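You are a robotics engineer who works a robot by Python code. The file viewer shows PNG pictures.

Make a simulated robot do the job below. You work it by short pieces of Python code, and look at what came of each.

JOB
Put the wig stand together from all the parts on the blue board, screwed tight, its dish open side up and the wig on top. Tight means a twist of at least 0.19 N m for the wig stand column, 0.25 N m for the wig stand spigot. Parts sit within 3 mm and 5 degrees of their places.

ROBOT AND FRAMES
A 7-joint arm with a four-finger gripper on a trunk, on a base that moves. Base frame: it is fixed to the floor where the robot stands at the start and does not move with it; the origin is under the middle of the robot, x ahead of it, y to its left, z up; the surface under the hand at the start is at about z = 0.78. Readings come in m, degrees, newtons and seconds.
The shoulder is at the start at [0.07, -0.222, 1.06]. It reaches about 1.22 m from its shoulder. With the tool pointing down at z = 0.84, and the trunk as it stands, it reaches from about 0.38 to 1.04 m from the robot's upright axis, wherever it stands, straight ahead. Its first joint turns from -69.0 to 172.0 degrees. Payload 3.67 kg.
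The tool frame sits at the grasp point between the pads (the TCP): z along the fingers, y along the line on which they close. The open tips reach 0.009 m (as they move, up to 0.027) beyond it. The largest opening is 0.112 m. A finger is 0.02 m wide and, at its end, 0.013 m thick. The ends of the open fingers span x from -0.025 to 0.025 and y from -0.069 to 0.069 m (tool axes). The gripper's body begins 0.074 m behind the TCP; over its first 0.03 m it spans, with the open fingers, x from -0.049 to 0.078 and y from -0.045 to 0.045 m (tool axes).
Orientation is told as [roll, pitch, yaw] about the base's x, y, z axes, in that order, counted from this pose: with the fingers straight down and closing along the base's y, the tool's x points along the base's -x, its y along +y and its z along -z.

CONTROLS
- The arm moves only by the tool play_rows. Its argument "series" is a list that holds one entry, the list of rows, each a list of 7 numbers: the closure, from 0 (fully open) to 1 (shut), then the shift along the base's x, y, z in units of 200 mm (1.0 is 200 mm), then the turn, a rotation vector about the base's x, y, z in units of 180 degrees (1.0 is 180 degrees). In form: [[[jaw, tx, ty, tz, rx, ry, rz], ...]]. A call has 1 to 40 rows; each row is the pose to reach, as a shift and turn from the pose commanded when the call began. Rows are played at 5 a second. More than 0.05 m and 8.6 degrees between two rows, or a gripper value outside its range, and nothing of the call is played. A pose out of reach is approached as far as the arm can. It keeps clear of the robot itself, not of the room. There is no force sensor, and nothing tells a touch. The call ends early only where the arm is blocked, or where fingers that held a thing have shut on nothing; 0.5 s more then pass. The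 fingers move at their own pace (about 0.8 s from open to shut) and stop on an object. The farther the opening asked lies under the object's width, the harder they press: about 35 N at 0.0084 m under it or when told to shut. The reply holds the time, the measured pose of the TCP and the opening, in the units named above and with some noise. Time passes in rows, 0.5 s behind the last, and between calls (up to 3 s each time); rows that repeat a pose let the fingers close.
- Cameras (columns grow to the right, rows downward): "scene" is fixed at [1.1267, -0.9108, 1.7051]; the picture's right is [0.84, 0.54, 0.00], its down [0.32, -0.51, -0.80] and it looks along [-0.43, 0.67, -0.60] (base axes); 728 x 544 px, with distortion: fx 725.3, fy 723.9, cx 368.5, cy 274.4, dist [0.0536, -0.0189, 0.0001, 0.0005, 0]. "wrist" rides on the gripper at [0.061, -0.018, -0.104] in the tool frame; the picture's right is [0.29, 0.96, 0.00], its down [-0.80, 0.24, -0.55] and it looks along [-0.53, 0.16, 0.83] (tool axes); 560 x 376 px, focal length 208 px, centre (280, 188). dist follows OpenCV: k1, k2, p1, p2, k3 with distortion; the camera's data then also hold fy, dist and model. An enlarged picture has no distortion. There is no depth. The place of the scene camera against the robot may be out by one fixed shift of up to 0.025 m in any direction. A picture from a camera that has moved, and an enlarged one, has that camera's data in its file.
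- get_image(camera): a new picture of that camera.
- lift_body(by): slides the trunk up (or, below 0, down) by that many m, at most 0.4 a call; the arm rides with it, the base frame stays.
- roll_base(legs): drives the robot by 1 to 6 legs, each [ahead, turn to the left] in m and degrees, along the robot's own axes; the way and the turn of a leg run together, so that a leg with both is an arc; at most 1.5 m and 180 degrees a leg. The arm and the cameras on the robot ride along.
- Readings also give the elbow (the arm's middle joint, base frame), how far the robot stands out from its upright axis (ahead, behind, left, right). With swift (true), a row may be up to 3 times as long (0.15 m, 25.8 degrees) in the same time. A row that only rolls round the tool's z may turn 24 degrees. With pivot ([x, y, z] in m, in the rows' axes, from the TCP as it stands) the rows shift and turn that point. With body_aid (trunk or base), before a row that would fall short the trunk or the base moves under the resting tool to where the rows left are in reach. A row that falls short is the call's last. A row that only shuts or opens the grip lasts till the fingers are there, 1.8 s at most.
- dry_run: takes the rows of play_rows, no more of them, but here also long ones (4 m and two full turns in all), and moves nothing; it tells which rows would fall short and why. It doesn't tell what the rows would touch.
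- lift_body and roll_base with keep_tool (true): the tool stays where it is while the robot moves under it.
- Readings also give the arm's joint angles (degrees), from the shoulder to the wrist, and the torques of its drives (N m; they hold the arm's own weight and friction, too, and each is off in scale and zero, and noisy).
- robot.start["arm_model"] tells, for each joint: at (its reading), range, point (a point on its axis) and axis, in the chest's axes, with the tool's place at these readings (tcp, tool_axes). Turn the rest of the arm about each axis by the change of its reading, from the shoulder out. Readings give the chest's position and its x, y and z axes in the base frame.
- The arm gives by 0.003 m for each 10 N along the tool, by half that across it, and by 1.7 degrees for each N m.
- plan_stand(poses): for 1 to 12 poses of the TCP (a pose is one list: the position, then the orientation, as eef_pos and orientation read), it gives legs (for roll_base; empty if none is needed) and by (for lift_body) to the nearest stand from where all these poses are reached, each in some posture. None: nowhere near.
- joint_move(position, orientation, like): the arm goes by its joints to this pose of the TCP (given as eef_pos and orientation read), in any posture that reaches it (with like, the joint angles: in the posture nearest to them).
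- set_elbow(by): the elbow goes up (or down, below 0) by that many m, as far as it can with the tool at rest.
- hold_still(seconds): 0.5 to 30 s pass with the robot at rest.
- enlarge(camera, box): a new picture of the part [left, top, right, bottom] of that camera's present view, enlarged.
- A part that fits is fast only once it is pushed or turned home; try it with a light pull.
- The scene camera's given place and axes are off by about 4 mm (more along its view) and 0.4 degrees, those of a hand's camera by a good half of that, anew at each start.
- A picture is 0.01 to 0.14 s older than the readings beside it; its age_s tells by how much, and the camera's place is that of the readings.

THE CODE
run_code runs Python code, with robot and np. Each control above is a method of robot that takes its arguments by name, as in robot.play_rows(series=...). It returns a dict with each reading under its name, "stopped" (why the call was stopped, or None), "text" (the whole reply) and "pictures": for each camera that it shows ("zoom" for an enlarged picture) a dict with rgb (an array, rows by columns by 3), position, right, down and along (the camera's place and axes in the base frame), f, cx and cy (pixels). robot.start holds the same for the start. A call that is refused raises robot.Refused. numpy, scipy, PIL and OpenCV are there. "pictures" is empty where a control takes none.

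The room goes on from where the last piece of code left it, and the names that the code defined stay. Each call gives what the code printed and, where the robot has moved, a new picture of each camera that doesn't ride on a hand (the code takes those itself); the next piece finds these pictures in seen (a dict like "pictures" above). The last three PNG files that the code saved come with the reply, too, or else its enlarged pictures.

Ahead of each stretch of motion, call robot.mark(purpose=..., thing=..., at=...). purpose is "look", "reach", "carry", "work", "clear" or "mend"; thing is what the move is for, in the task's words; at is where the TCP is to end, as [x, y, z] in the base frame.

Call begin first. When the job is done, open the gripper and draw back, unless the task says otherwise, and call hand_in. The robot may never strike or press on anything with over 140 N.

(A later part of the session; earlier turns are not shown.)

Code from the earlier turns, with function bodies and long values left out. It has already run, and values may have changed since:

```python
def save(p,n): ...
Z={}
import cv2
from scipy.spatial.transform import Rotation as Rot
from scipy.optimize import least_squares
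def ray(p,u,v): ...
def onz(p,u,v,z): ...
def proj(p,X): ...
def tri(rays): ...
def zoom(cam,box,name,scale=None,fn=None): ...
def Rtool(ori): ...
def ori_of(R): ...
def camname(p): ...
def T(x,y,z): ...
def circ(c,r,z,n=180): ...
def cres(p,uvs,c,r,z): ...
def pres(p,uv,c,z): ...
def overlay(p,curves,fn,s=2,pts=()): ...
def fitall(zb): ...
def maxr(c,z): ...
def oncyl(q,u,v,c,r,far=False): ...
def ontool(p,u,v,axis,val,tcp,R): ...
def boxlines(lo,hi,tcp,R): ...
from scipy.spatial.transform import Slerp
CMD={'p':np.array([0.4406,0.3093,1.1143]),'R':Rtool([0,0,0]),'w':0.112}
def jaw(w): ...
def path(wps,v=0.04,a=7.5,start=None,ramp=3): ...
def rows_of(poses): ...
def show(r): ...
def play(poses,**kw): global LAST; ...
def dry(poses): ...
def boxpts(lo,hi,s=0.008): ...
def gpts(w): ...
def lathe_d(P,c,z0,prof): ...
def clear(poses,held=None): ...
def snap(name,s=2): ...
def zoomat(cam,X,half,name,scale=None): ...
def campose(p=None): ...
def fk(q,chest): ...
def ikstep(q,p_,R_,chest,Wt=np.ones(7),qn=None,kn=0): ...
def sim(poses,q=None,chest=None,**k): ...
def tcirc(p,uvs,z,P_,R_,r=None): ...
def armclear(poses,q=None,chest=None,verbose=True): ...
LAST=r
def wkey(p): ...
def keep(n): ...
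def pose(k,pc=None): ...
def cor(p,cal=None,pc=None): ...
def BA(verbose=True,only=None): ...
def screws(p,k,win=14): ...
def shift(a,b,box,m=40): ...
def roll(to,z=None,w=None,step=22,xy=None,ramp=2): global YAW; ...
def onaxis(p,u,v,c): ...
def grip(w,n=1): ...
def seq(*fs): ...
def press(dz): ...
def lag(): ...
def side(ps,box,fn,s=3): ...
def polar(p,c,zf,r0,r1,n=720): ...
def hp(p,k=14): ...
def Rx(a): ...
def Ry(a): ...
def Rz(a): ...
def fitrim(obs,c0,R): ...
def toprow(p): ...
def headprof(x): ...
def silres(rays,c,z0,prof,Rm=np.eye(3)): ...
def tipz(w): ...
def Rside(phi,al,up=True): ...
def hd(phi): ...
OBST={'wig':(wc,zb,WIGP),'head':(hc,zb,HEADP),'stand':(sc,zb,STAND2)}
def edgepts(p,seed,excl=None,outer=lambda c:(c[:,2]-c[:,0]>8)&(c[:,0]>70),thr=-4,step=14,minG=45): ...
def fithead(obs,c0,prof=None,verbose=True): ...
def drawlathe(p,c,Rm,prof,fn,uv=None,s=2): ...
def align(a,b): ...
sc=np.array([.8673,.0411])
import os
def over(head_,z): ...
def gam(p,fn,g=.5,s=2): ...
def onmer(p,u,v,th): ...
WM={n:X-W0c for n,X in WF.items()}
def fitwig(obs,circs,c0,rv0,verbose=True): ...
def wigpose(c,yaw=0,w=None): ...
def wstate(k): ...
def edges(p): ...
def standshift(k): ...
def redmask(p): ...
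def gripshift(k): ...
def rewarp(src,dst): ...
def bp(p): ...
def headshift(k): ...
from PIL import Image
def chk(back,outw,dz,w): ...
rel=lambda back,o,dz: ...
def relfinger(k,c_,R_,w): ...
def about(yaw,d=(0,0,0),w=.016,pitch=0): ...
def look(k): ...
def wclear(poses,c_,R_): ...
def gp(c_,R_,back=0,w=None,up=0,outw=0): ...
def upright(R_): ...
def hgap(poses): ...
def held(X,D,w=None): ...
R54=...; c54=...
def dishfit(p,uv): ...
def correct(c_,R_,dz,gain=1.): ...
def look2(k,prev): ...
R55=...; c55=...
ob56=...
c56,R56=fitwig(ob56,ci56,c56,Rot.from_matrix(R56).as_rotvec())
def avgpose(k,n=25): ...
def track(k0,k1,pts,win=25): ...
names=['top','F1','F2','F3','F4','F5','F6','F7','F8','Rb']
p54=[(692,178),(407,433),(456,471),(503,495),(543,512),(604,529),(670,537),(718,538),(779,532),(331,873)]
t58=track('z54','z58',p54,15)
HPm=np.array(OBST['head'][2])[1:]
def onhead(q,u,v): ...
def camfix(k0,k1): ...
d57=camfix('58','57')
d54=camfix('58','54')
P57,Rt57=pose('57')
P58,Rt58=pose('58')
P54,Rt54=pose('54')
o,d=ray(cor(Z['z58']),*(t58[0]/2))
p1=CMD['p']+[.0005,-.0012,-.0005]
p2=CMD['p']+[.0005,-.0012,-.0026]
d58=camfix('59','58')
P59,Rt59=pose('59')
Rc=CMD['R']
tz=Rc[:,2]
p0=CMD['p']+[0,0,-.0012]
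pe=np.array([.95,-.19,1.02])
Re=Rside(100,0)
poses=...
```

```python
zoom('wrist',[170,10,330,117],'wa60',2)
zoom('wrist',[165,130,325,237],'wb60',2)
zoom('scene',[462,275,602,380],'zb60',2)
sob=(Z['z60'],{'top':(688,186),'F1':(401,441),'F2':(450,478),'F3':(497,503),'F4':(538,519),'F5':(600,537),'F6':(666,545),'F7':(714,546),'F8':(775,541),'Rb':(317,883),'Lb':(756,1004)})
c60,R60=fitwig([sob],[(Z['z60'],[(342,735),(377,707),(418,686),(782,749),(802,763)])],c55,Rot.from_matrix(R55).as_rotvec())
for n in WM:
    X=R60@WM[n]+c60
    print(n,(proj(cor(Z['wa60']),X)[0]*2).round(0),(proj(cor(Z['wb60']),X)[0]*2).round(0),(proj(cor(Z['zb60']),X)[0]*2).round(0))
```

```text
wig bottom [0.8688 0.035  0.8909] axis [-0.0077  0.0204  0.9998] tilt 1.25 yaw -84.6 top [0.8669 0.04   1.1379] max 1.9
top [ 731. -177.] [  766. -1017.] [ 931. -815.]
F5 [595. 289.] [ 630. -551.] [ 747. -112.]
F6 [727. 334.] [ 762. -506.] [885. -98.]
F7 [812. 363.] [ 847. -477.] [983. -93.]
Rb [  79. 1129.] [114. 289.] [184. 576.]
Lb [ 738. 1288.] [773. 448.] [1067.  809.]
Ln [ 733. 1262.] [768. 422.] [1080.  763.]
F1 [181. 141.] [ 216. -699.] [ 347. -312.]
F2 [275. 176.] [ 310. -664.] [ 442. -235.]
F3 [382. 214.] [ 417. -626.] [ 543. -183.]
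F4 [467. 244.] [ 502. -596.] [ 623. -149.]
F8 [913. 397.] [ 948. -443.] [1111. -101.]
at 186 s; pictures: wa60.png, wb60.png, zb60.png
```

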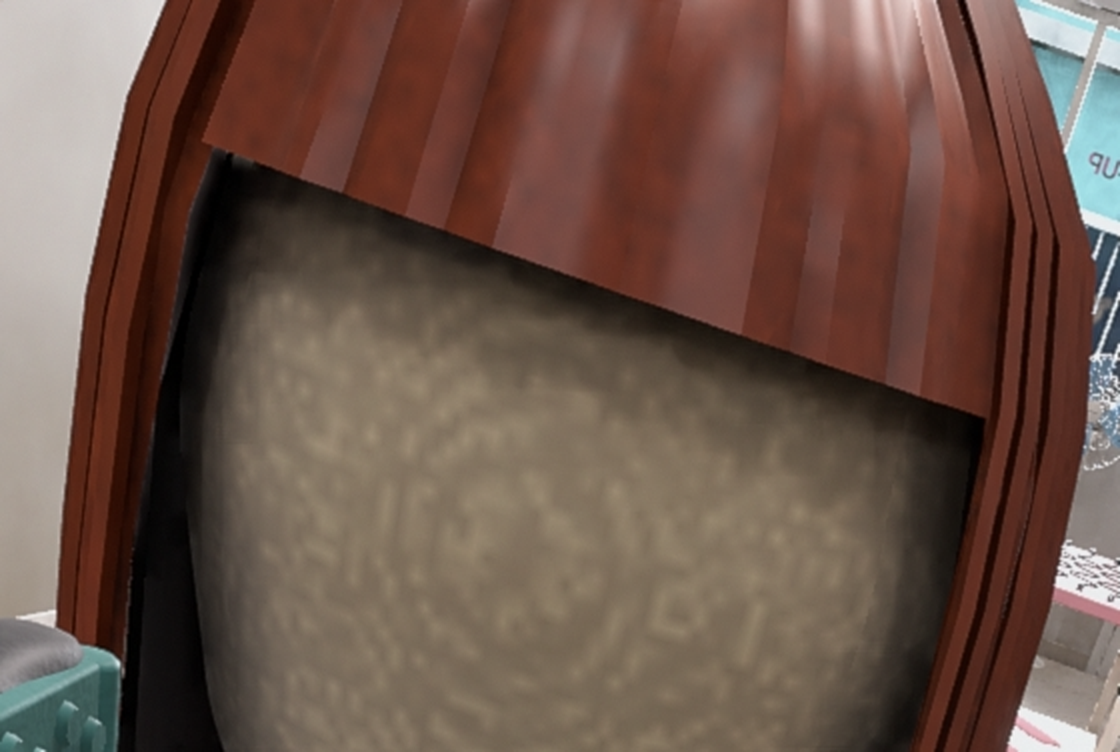

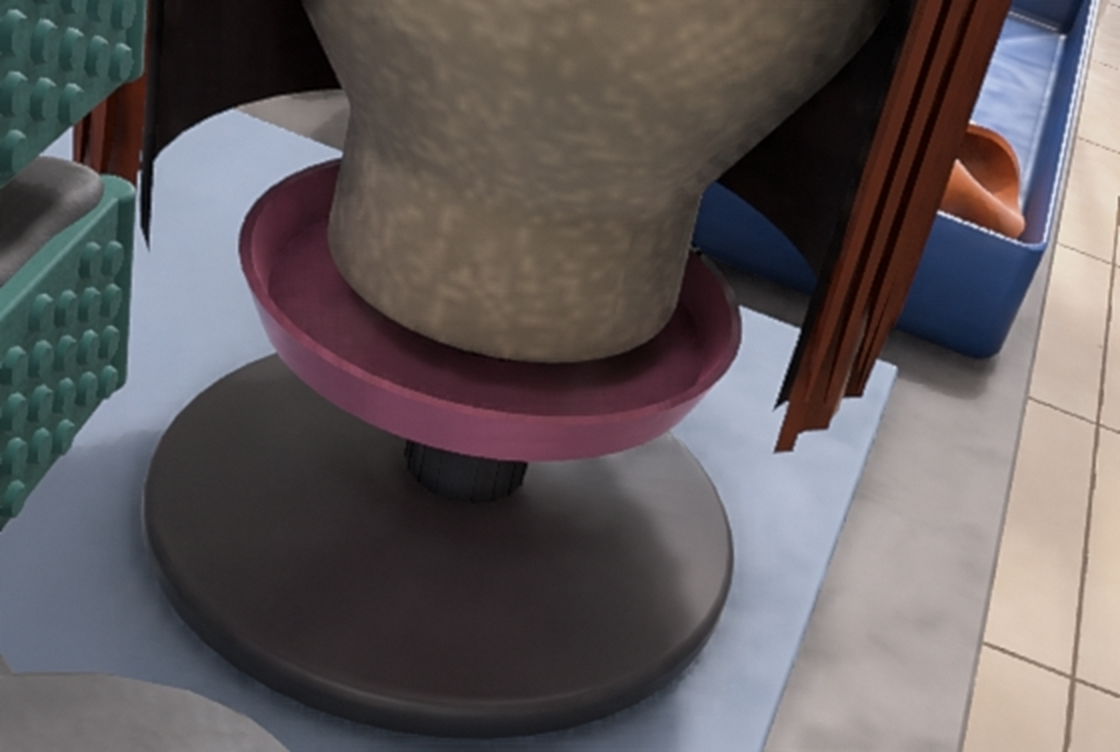

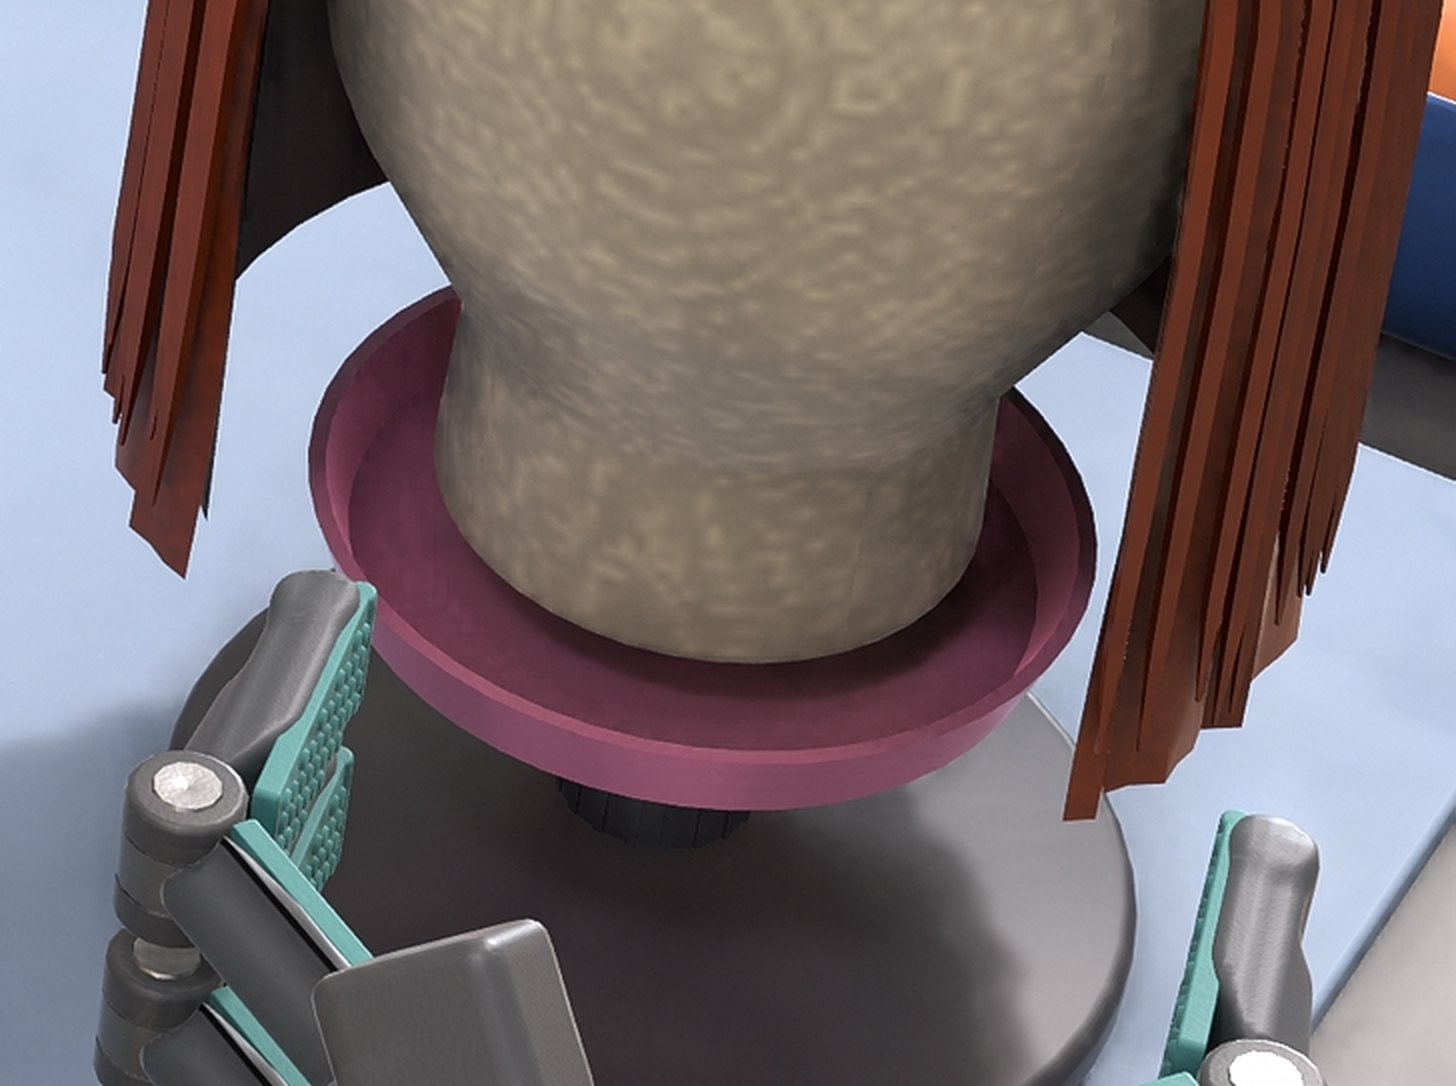

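```python
ob60=[sob,(Z['wa60'],{'F1':(202,141),'F2':(297,177),'F3':(403,215),'F4':(491,247),'F5':(617,291),'F6':(741,335),'F7':(828,366),'F8':(919,397)}),(Z['wb60'],{'Lb':(774,453),'Ln':(774,412)})]
ci60=[(Z['zb60'],[(237,279),(280,238),(330,207),(387,182),(1110,311),(1153,354)]),(Z['wb60'],[(156,157),(195,123),(240,105),(290,93),(342,89),(718,181),(760,210),(795,245),(815,274)])]
c60,R60=fitwig(ob60,ci60,c60,Rot.from_matrix(R60).as_rotvec())
print('axis at 1.03',c60+R60[:,2]*.138,'at seat',c60+R60[:,2]*.237)
dishfit(Z['wb60'],[(340,157),(300,169),(265,191),(245,218),(238,245),(245,275),(700,251),(728,282),(741,320),(540,426),(440,407),(640,420),(340,367)])
dishfit(Z['zb60'],[(450,286),(385,322),(335,376),(308,450),(315,505),(1015,386),(1065,446),(1097,540),(740,760),(860,752),(600,741)])
hc,hR=fithead([(Z['zb60'],np.array([(352,110),(387,182),(420,237),(450,286),(446,380),(437,440),(440,490),(470,552),(540,608),(640,648),(750,663),(860,647),(945,596),(980,535),(992,450),(1030,374),(1080,333)])/2),
 (Z['wb60'],np.array([(305,10),(330,57),(343,165),(332,215),(338,265),(380,311),(450,345),(540,362),(620,354),(668,325),(685,275),(697,215),(730,171),(790,119)])/2)],np.r_[sc[:2],.881])
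now=robot.get_image(camera='scene')['pictures']['scene']['rgb']; st=robot.start['pictures']['scene']['rgb']
Image.fromarray(np.hstack([st,now])).save('cmp.png')
Image.fromarray(np.clip(np.abs(st.astype(int)-now.astype(int))*3,0,255).astype(np.uint8)).save('diff.png')
Image.fromarray(Z['s28st']['rgb']).save('old_stand.png')
```

```text
wig bottom [0.8689 0.0348 0.8919] axis [-0.0033  0.0175  0.9998] tilt 1.02 yaw -84.2 top [0.868  0.0391 1.1388] max 2.5
axis at 1.03 [0.8684 0.0372 1.0299] at seat [0.8681 0.039  1.1288]
dish [0.8674 0.0427 0.066 ] 0.0008578001305994953
dish [0.8665 0.0407 0.0657] 0.0006601129522769006
bottom [0.8692 0.0345 0.8879] axis [ 0.0061 -0.0171  0.9998] tilt 1.04 n 31 rms 0.87 max 2.9
at 186 s; pictures: cmp.png, diff.png, old_stand.png
```

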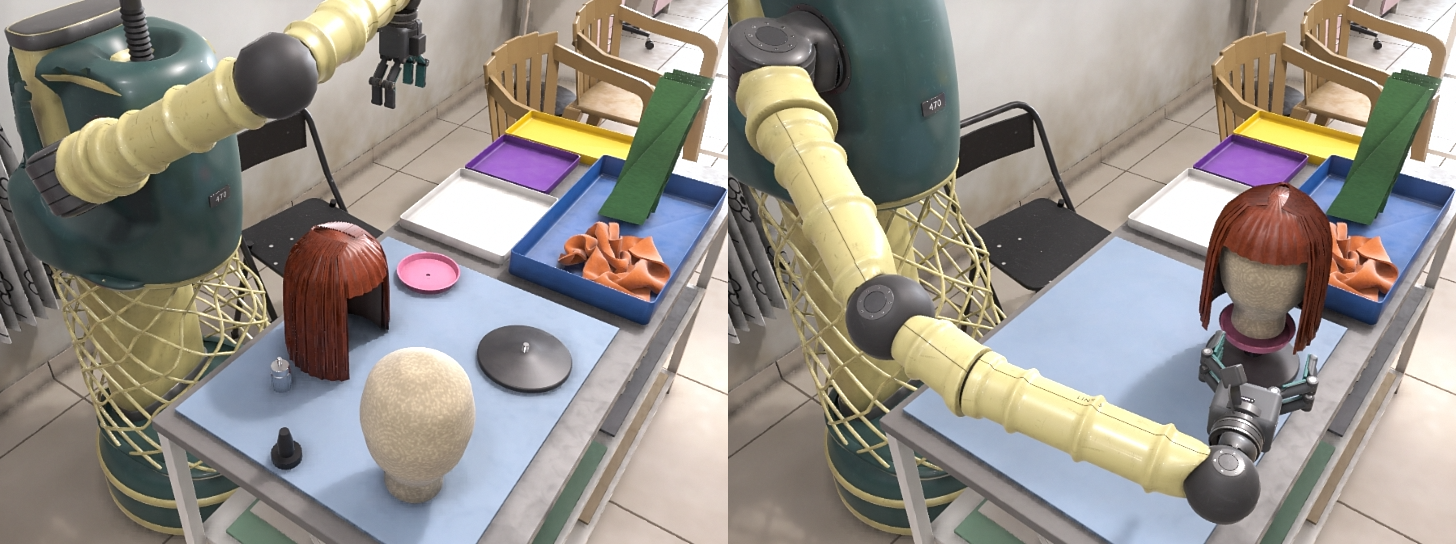

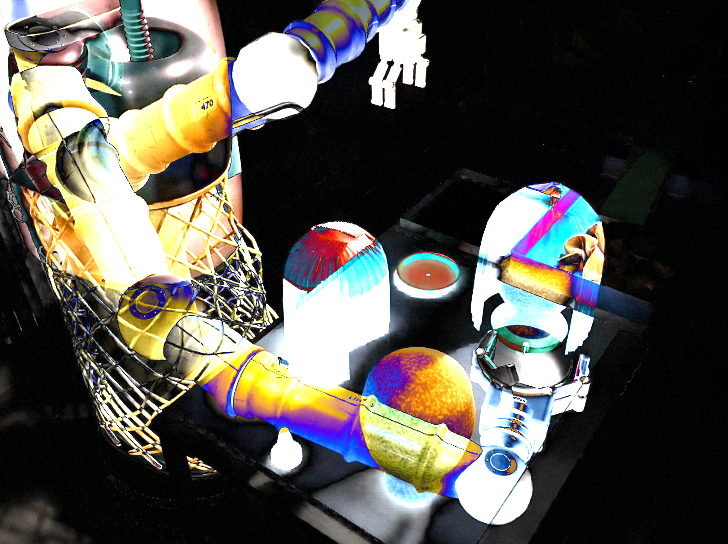

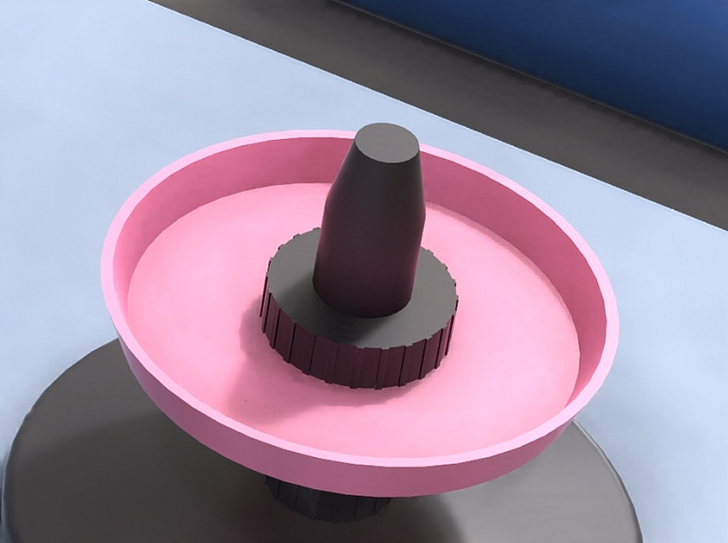

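```python
RIM={'zb60':[(440,490),(470,552),(540,608),(640,648),(750,663),(860,647),(945,596)],
'wb60':[(338,265),(380,311),(450,345),(540,362),(620,354),(665,328)],
'w54':[(147,373),(175,395),(220,411),(280,418),(340,412),(385,395),(415,370)],
'w57':[(175,345),(205,366),(250,382),(300,387),(350,381),(385,369)],
'w53':[(165,302),(195,330),(240,350),(295,358),(345,350),(380,332),(400,305)]}
DSH={'zb60':[(450,286),(385,322),(335,376),(308,450),(315,505),(1015,386),(1065,446),(1097,540),(740,760),(860,752),(600,741)],
'wb60':[(340,157),(300,169),(265,191),(245,218),(238,245),(245,275),(700,251),(728,282),(741,320),(540,426),(440,407),(640,420),(340,367)],
'w54':[(106,286),(80,305),(57,330),(43,366),(48,398),(70,430),(110,458),(160,478),(225,487),(450,302),(466,320)],
'w57':[(134,258),(105,281),(86,309),(80,338),(90,370),(118,400),(170,430),(240,447),(310,448)],
'w53':[(102,228),(84,260),(81,290),(91,325),(116,358),(151,384),(200,405),(260,414),(320,411),(370,397),(410,366),(435,335),(445,295),(438,262)]}
ks=list(RIM); RY={k:([ray(cor(Z[k]),u/2,v/2) for u,v in RIM[k]],[ray(cor(Z[k]),u/2,v/2) for u,v in DSH[k]]) for k in ks}
def cr(rays,dc,c,r):
    return [np.linalg.norm((o+dc+d*(c[2]-o[2]-dc[2])/d[2])[:2]-c[:2])-r for o,d in rays]
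def ff(x):
    r=[]
    for i,k in enumerate(ks):
        dc=x[4+3*i:7+3*i]; r+=cr(RY[k][0],dc,x[:3],x[3])+cr(RY[k][1],dc,np.r_[sc[:2],.8785],.0658)+list(dc*.3)
    return np.array(r)
s=least_squares(ff,np.r_[sc[:2],.881,.0452,np.zeros(3*len(ks))],x_scale=.001); rms=np.sqrt((s.fun**2).mean())
print('head bottom centre, radius',s.x[:4],'rms',rms,'sd',np.sqrt(np.diag(np.linalg.inv(s.jac.T@s.jac)))[:4]*rms)
hc,hR=fithead([(Z['zb60'],np.array([(352,110),(387,182),(420,237),(450,286),(446,380),(437,440),(992,450),(1030,374),(1080,333)]+RIM['zb60'])/2),
 (Z['w54'],np.array([(0,196),(50,229),(85,250),(110,288),(125,328),(433,290),(431,325),(460,240),(500,194),(560,110)]+RIM['w54'])/2),
 (Z['w53'],np.array([(0,178),(76,213),(110,228),(145,260),(408,270),(432,230),(500,175),(560,85)]+RIM['w53'])/2)],np.r_[sc[:2],.881])
overlay(Z['s28st'],[circ(sc[:2],.066,.8785),circ(sc[:2],.0245,.880)],'o1.png')
```

```text
head bottom centre, radius [0.8671 0.0436 0.8805 0.0458] rms 0.00045375224071120854 sd [0.0002 0.0006 0.0004 0.0003]
bottom [0.8666 0.0432 0.879 ] axis [0.0025 0.0048 1.    ] tilt 0.31 n 48 rms 0.63 max 1.8
at 186 s; pictures: o1.png
```

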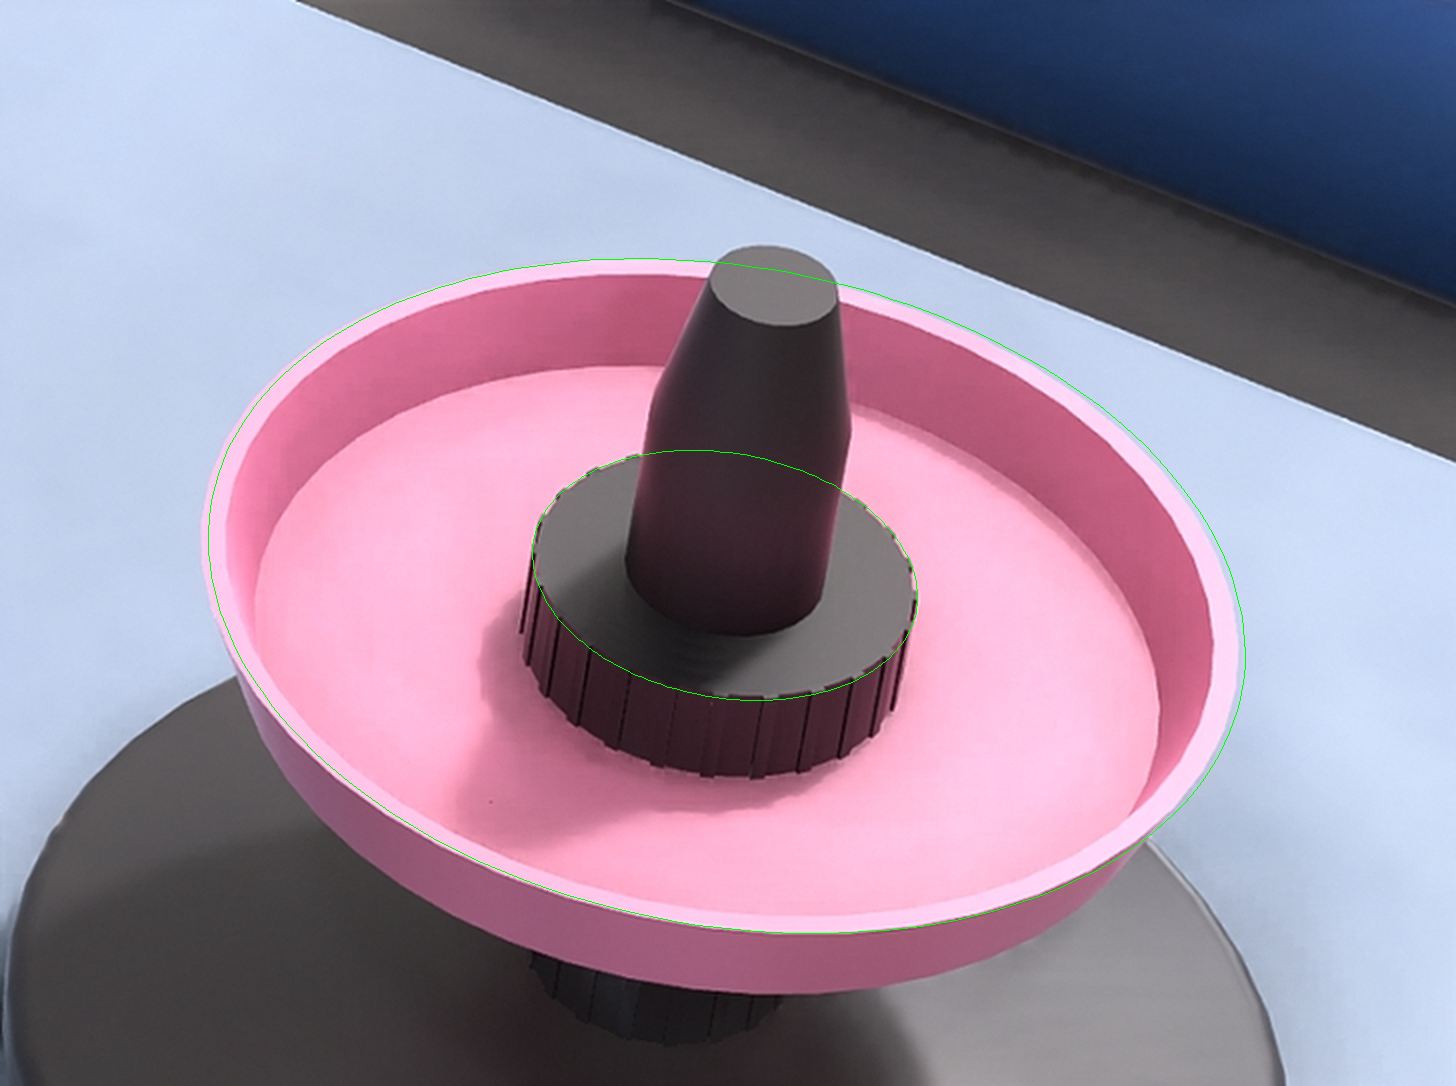

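```python
from scipy.ndimage import map_coordinates as mc
pz_=zoom('scene',[490,295,575,359],'zr60',2); os.remove('zr60.png')
def edgecirc(p,c,r,z,angs,span=.003):
    q=cor(p); im=cv2.GaussianBlur(p['rgb'].astype(np.float32),(0,0),.9); out=[]
    for a in np.radians(angs):
        rr=r+np.linspace(-span,span,61); X=np.c_[c[0]+rr*np.cos(a),c[1]+rr*np.sin(a),np.full(61,z)]; uv=proj(q,X)-.5
        v=np.stack([mc(im[...,k],uv.T[::-1],order=3) for k in range(3)],1); g=np.linalg.norm(np.gradient(v,axis=0),axis=1); out.append(X[g.argmax(),:2])
    return np.array(out)
def fc(X,r=None):
    s=least_squares(lambda x:np.linalg.norm(X-x[:2],axis=1)-(r or x[2]),[.867,.041,.04],loss='soft_l1',f_scale=.0002,x_scale=.001); print(len(X),'pts',s.x.round(5),'rms mm',(np.sqrt((s.fun**2).mean())*1e3).round(2)); return s.x
print('collar'); col=fc(edgecirc(Z['s28st'],sc,.0245,.880,np.arange(-215,65,4),.0015))
print('head rim'); Xh=edgecirc(pz_,[.8673,.0425],.0455,.880,np.arange(-165,16,3),.002); hr=fc(Xh); fc(Xh,.0452)
print('head - collar mm',((hr-col)[:2]*1e3).round(2))
overlay(pz_,[circ(hr[:2],hr[2],.880)],'o1.png')
# head's face against the fringe, from the same two views
def hpn(p,s1,s2):
    g=np.log(cv2.cvtColor(p['rgb'],cv2.COLOR_RGB2GRAY).astype(np.float32)+5); return cv2.GaussianBlur(g,(0,0),s1)-cv2.GaussianBlur(g,(0,0),s2)
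fw=np.array([np.cos(np.radians(-73)),np.sin(np.radians(-73))])
for k,obx,Rw in (('60',ob60,R60),('56',ob56,R56)):
    pw,ps=Z['wa'+k],Z['f'+k]; A,B=hpn(pw,1.2,5),hpn(ps,3,12); qw,qs=cor(pw),cor(ps)
    for z0,z1 in ((.985,1.005),(1.005,1.025),(1.025,1.045)):
        aa,zz=np.meshgrid(np.radians(np.linspace(-95,-55,100)),np.linspace(z0,z1,40)); rr=np.interp(zz-.880,HPm[:,0],HPm[:,1])
        X=np.c_[(rr*np.cos(aa)).ravel()+sc[0],(rr*np.sin(aa)).ravel()+sc[1],zz.ravel()]; best=[]
        for f_ in np.arange(-6,6.1,.25):
            Xf=X+np.r_[fw,0]*f_*1e-3; b=mc(B,(proj(qs,Xf)-.5).T[::-1],order=1)
            for l_ in np.arange(-4,4.1,.5):
                a=mc(A,(proj(qw,Xf+np.array([-fw[1],fw[0],0])*l_*1e-3)-.5).T[::-1],order=1); best.append((np.corrcoef(a,b)[0,1],f_,l_))
        print(k,'head z',z0,'corr, forward offset, lateral mismatch',np.round(max(best),2))
    o=[]
    for n in ('F2','F3','F4','F5','F6','F7','F8'):
        rs=[ray(cor(p),*(np.array(D[n])/2)) for p,D in obx[:2]]
        # height from the wrist view, place along the scene ray
        X=np.r_[sc[:2],1.07]
        for it in range(4):
            zt=(rs[1][0]+rs[1][1]*((X-rs[1][0])@rs[1][1]))[2]; X=rs[0][0]+rs[0][1]*(zt-rs[0][0][2])/rs[0][1][2]
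        o.append(X-Rw@(WM[n]-[0,0,.237]))
    o=np.array(o); print(k,'wig seat',o.mean(0),'forward',((o[:,:2]-sc[:2])@fw*1e3).round(1))
```

```text
collar
70 pts [0.867  0.0413 0.0243] rms mm 0.64
head rim
61 pts [0.8664 0.043  0.0456] rms mm 0.13
61 pts [0.8665 0.0426 0.04  ] rms mm 0.21
head - collar mm [-0.65  1.69]
60 head z 0.985 corr, forward offset, lateral mismatch [0.43 2.25 2.  ]
60 head z 1.005 corr, forward offset, lateral mismatch [0.92 2.   1.5 ]
60 head z 1.025 corr, forward offset, lateral mismatch [0.92 1.75 2.  ]
60 wig seat [0.8667 0.0392 1.1287] forward [2.3 2.2 1.5 1.6 2.1 1.2 1. ]
56 head z 0.985 corr, forward offset, lateral mismatch [0.2  2.75 1.5 ]
56 head z 1.005 corr, forward offset, lateral mismatch [0.82 2.   1.5 ]
56 head z 1.025 corr, forward offset, lateral mismatch [0.93 2.   1.5 ]
56 wig seat [0.8668 0.045  1.1292] forward [-4.1 -3.9 -3.3 -4.4 -3.5 -4.3 -3.6]
at 186 s; pictures: o1.png
```

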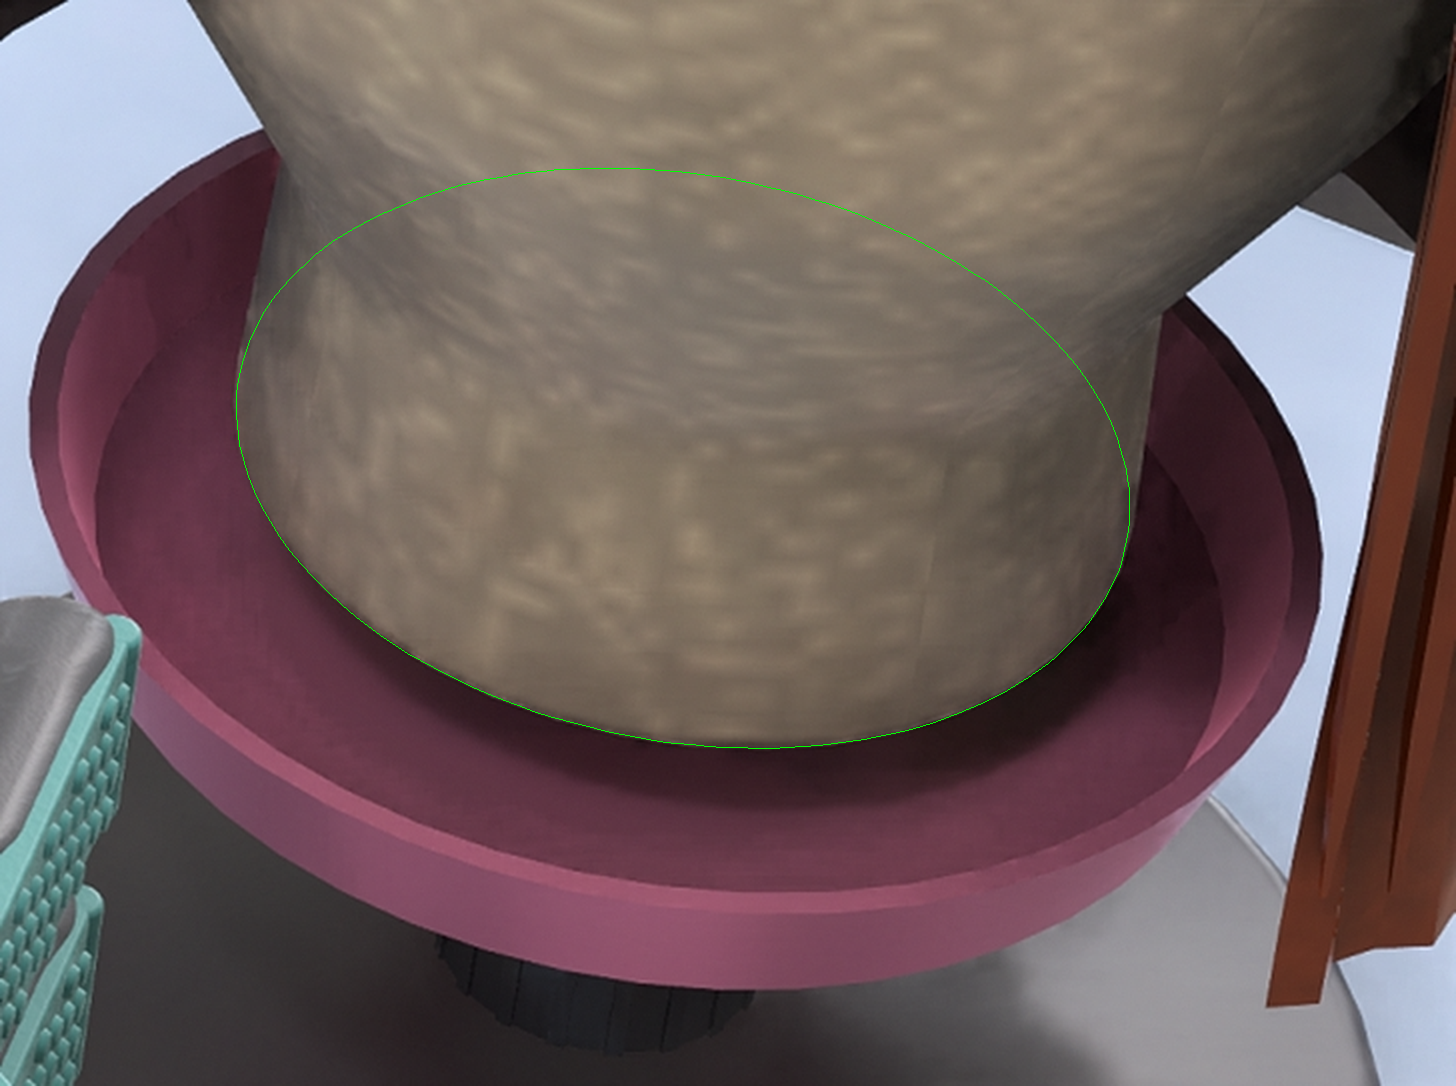

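Request:
hand_in()

```text
Handed in.
```

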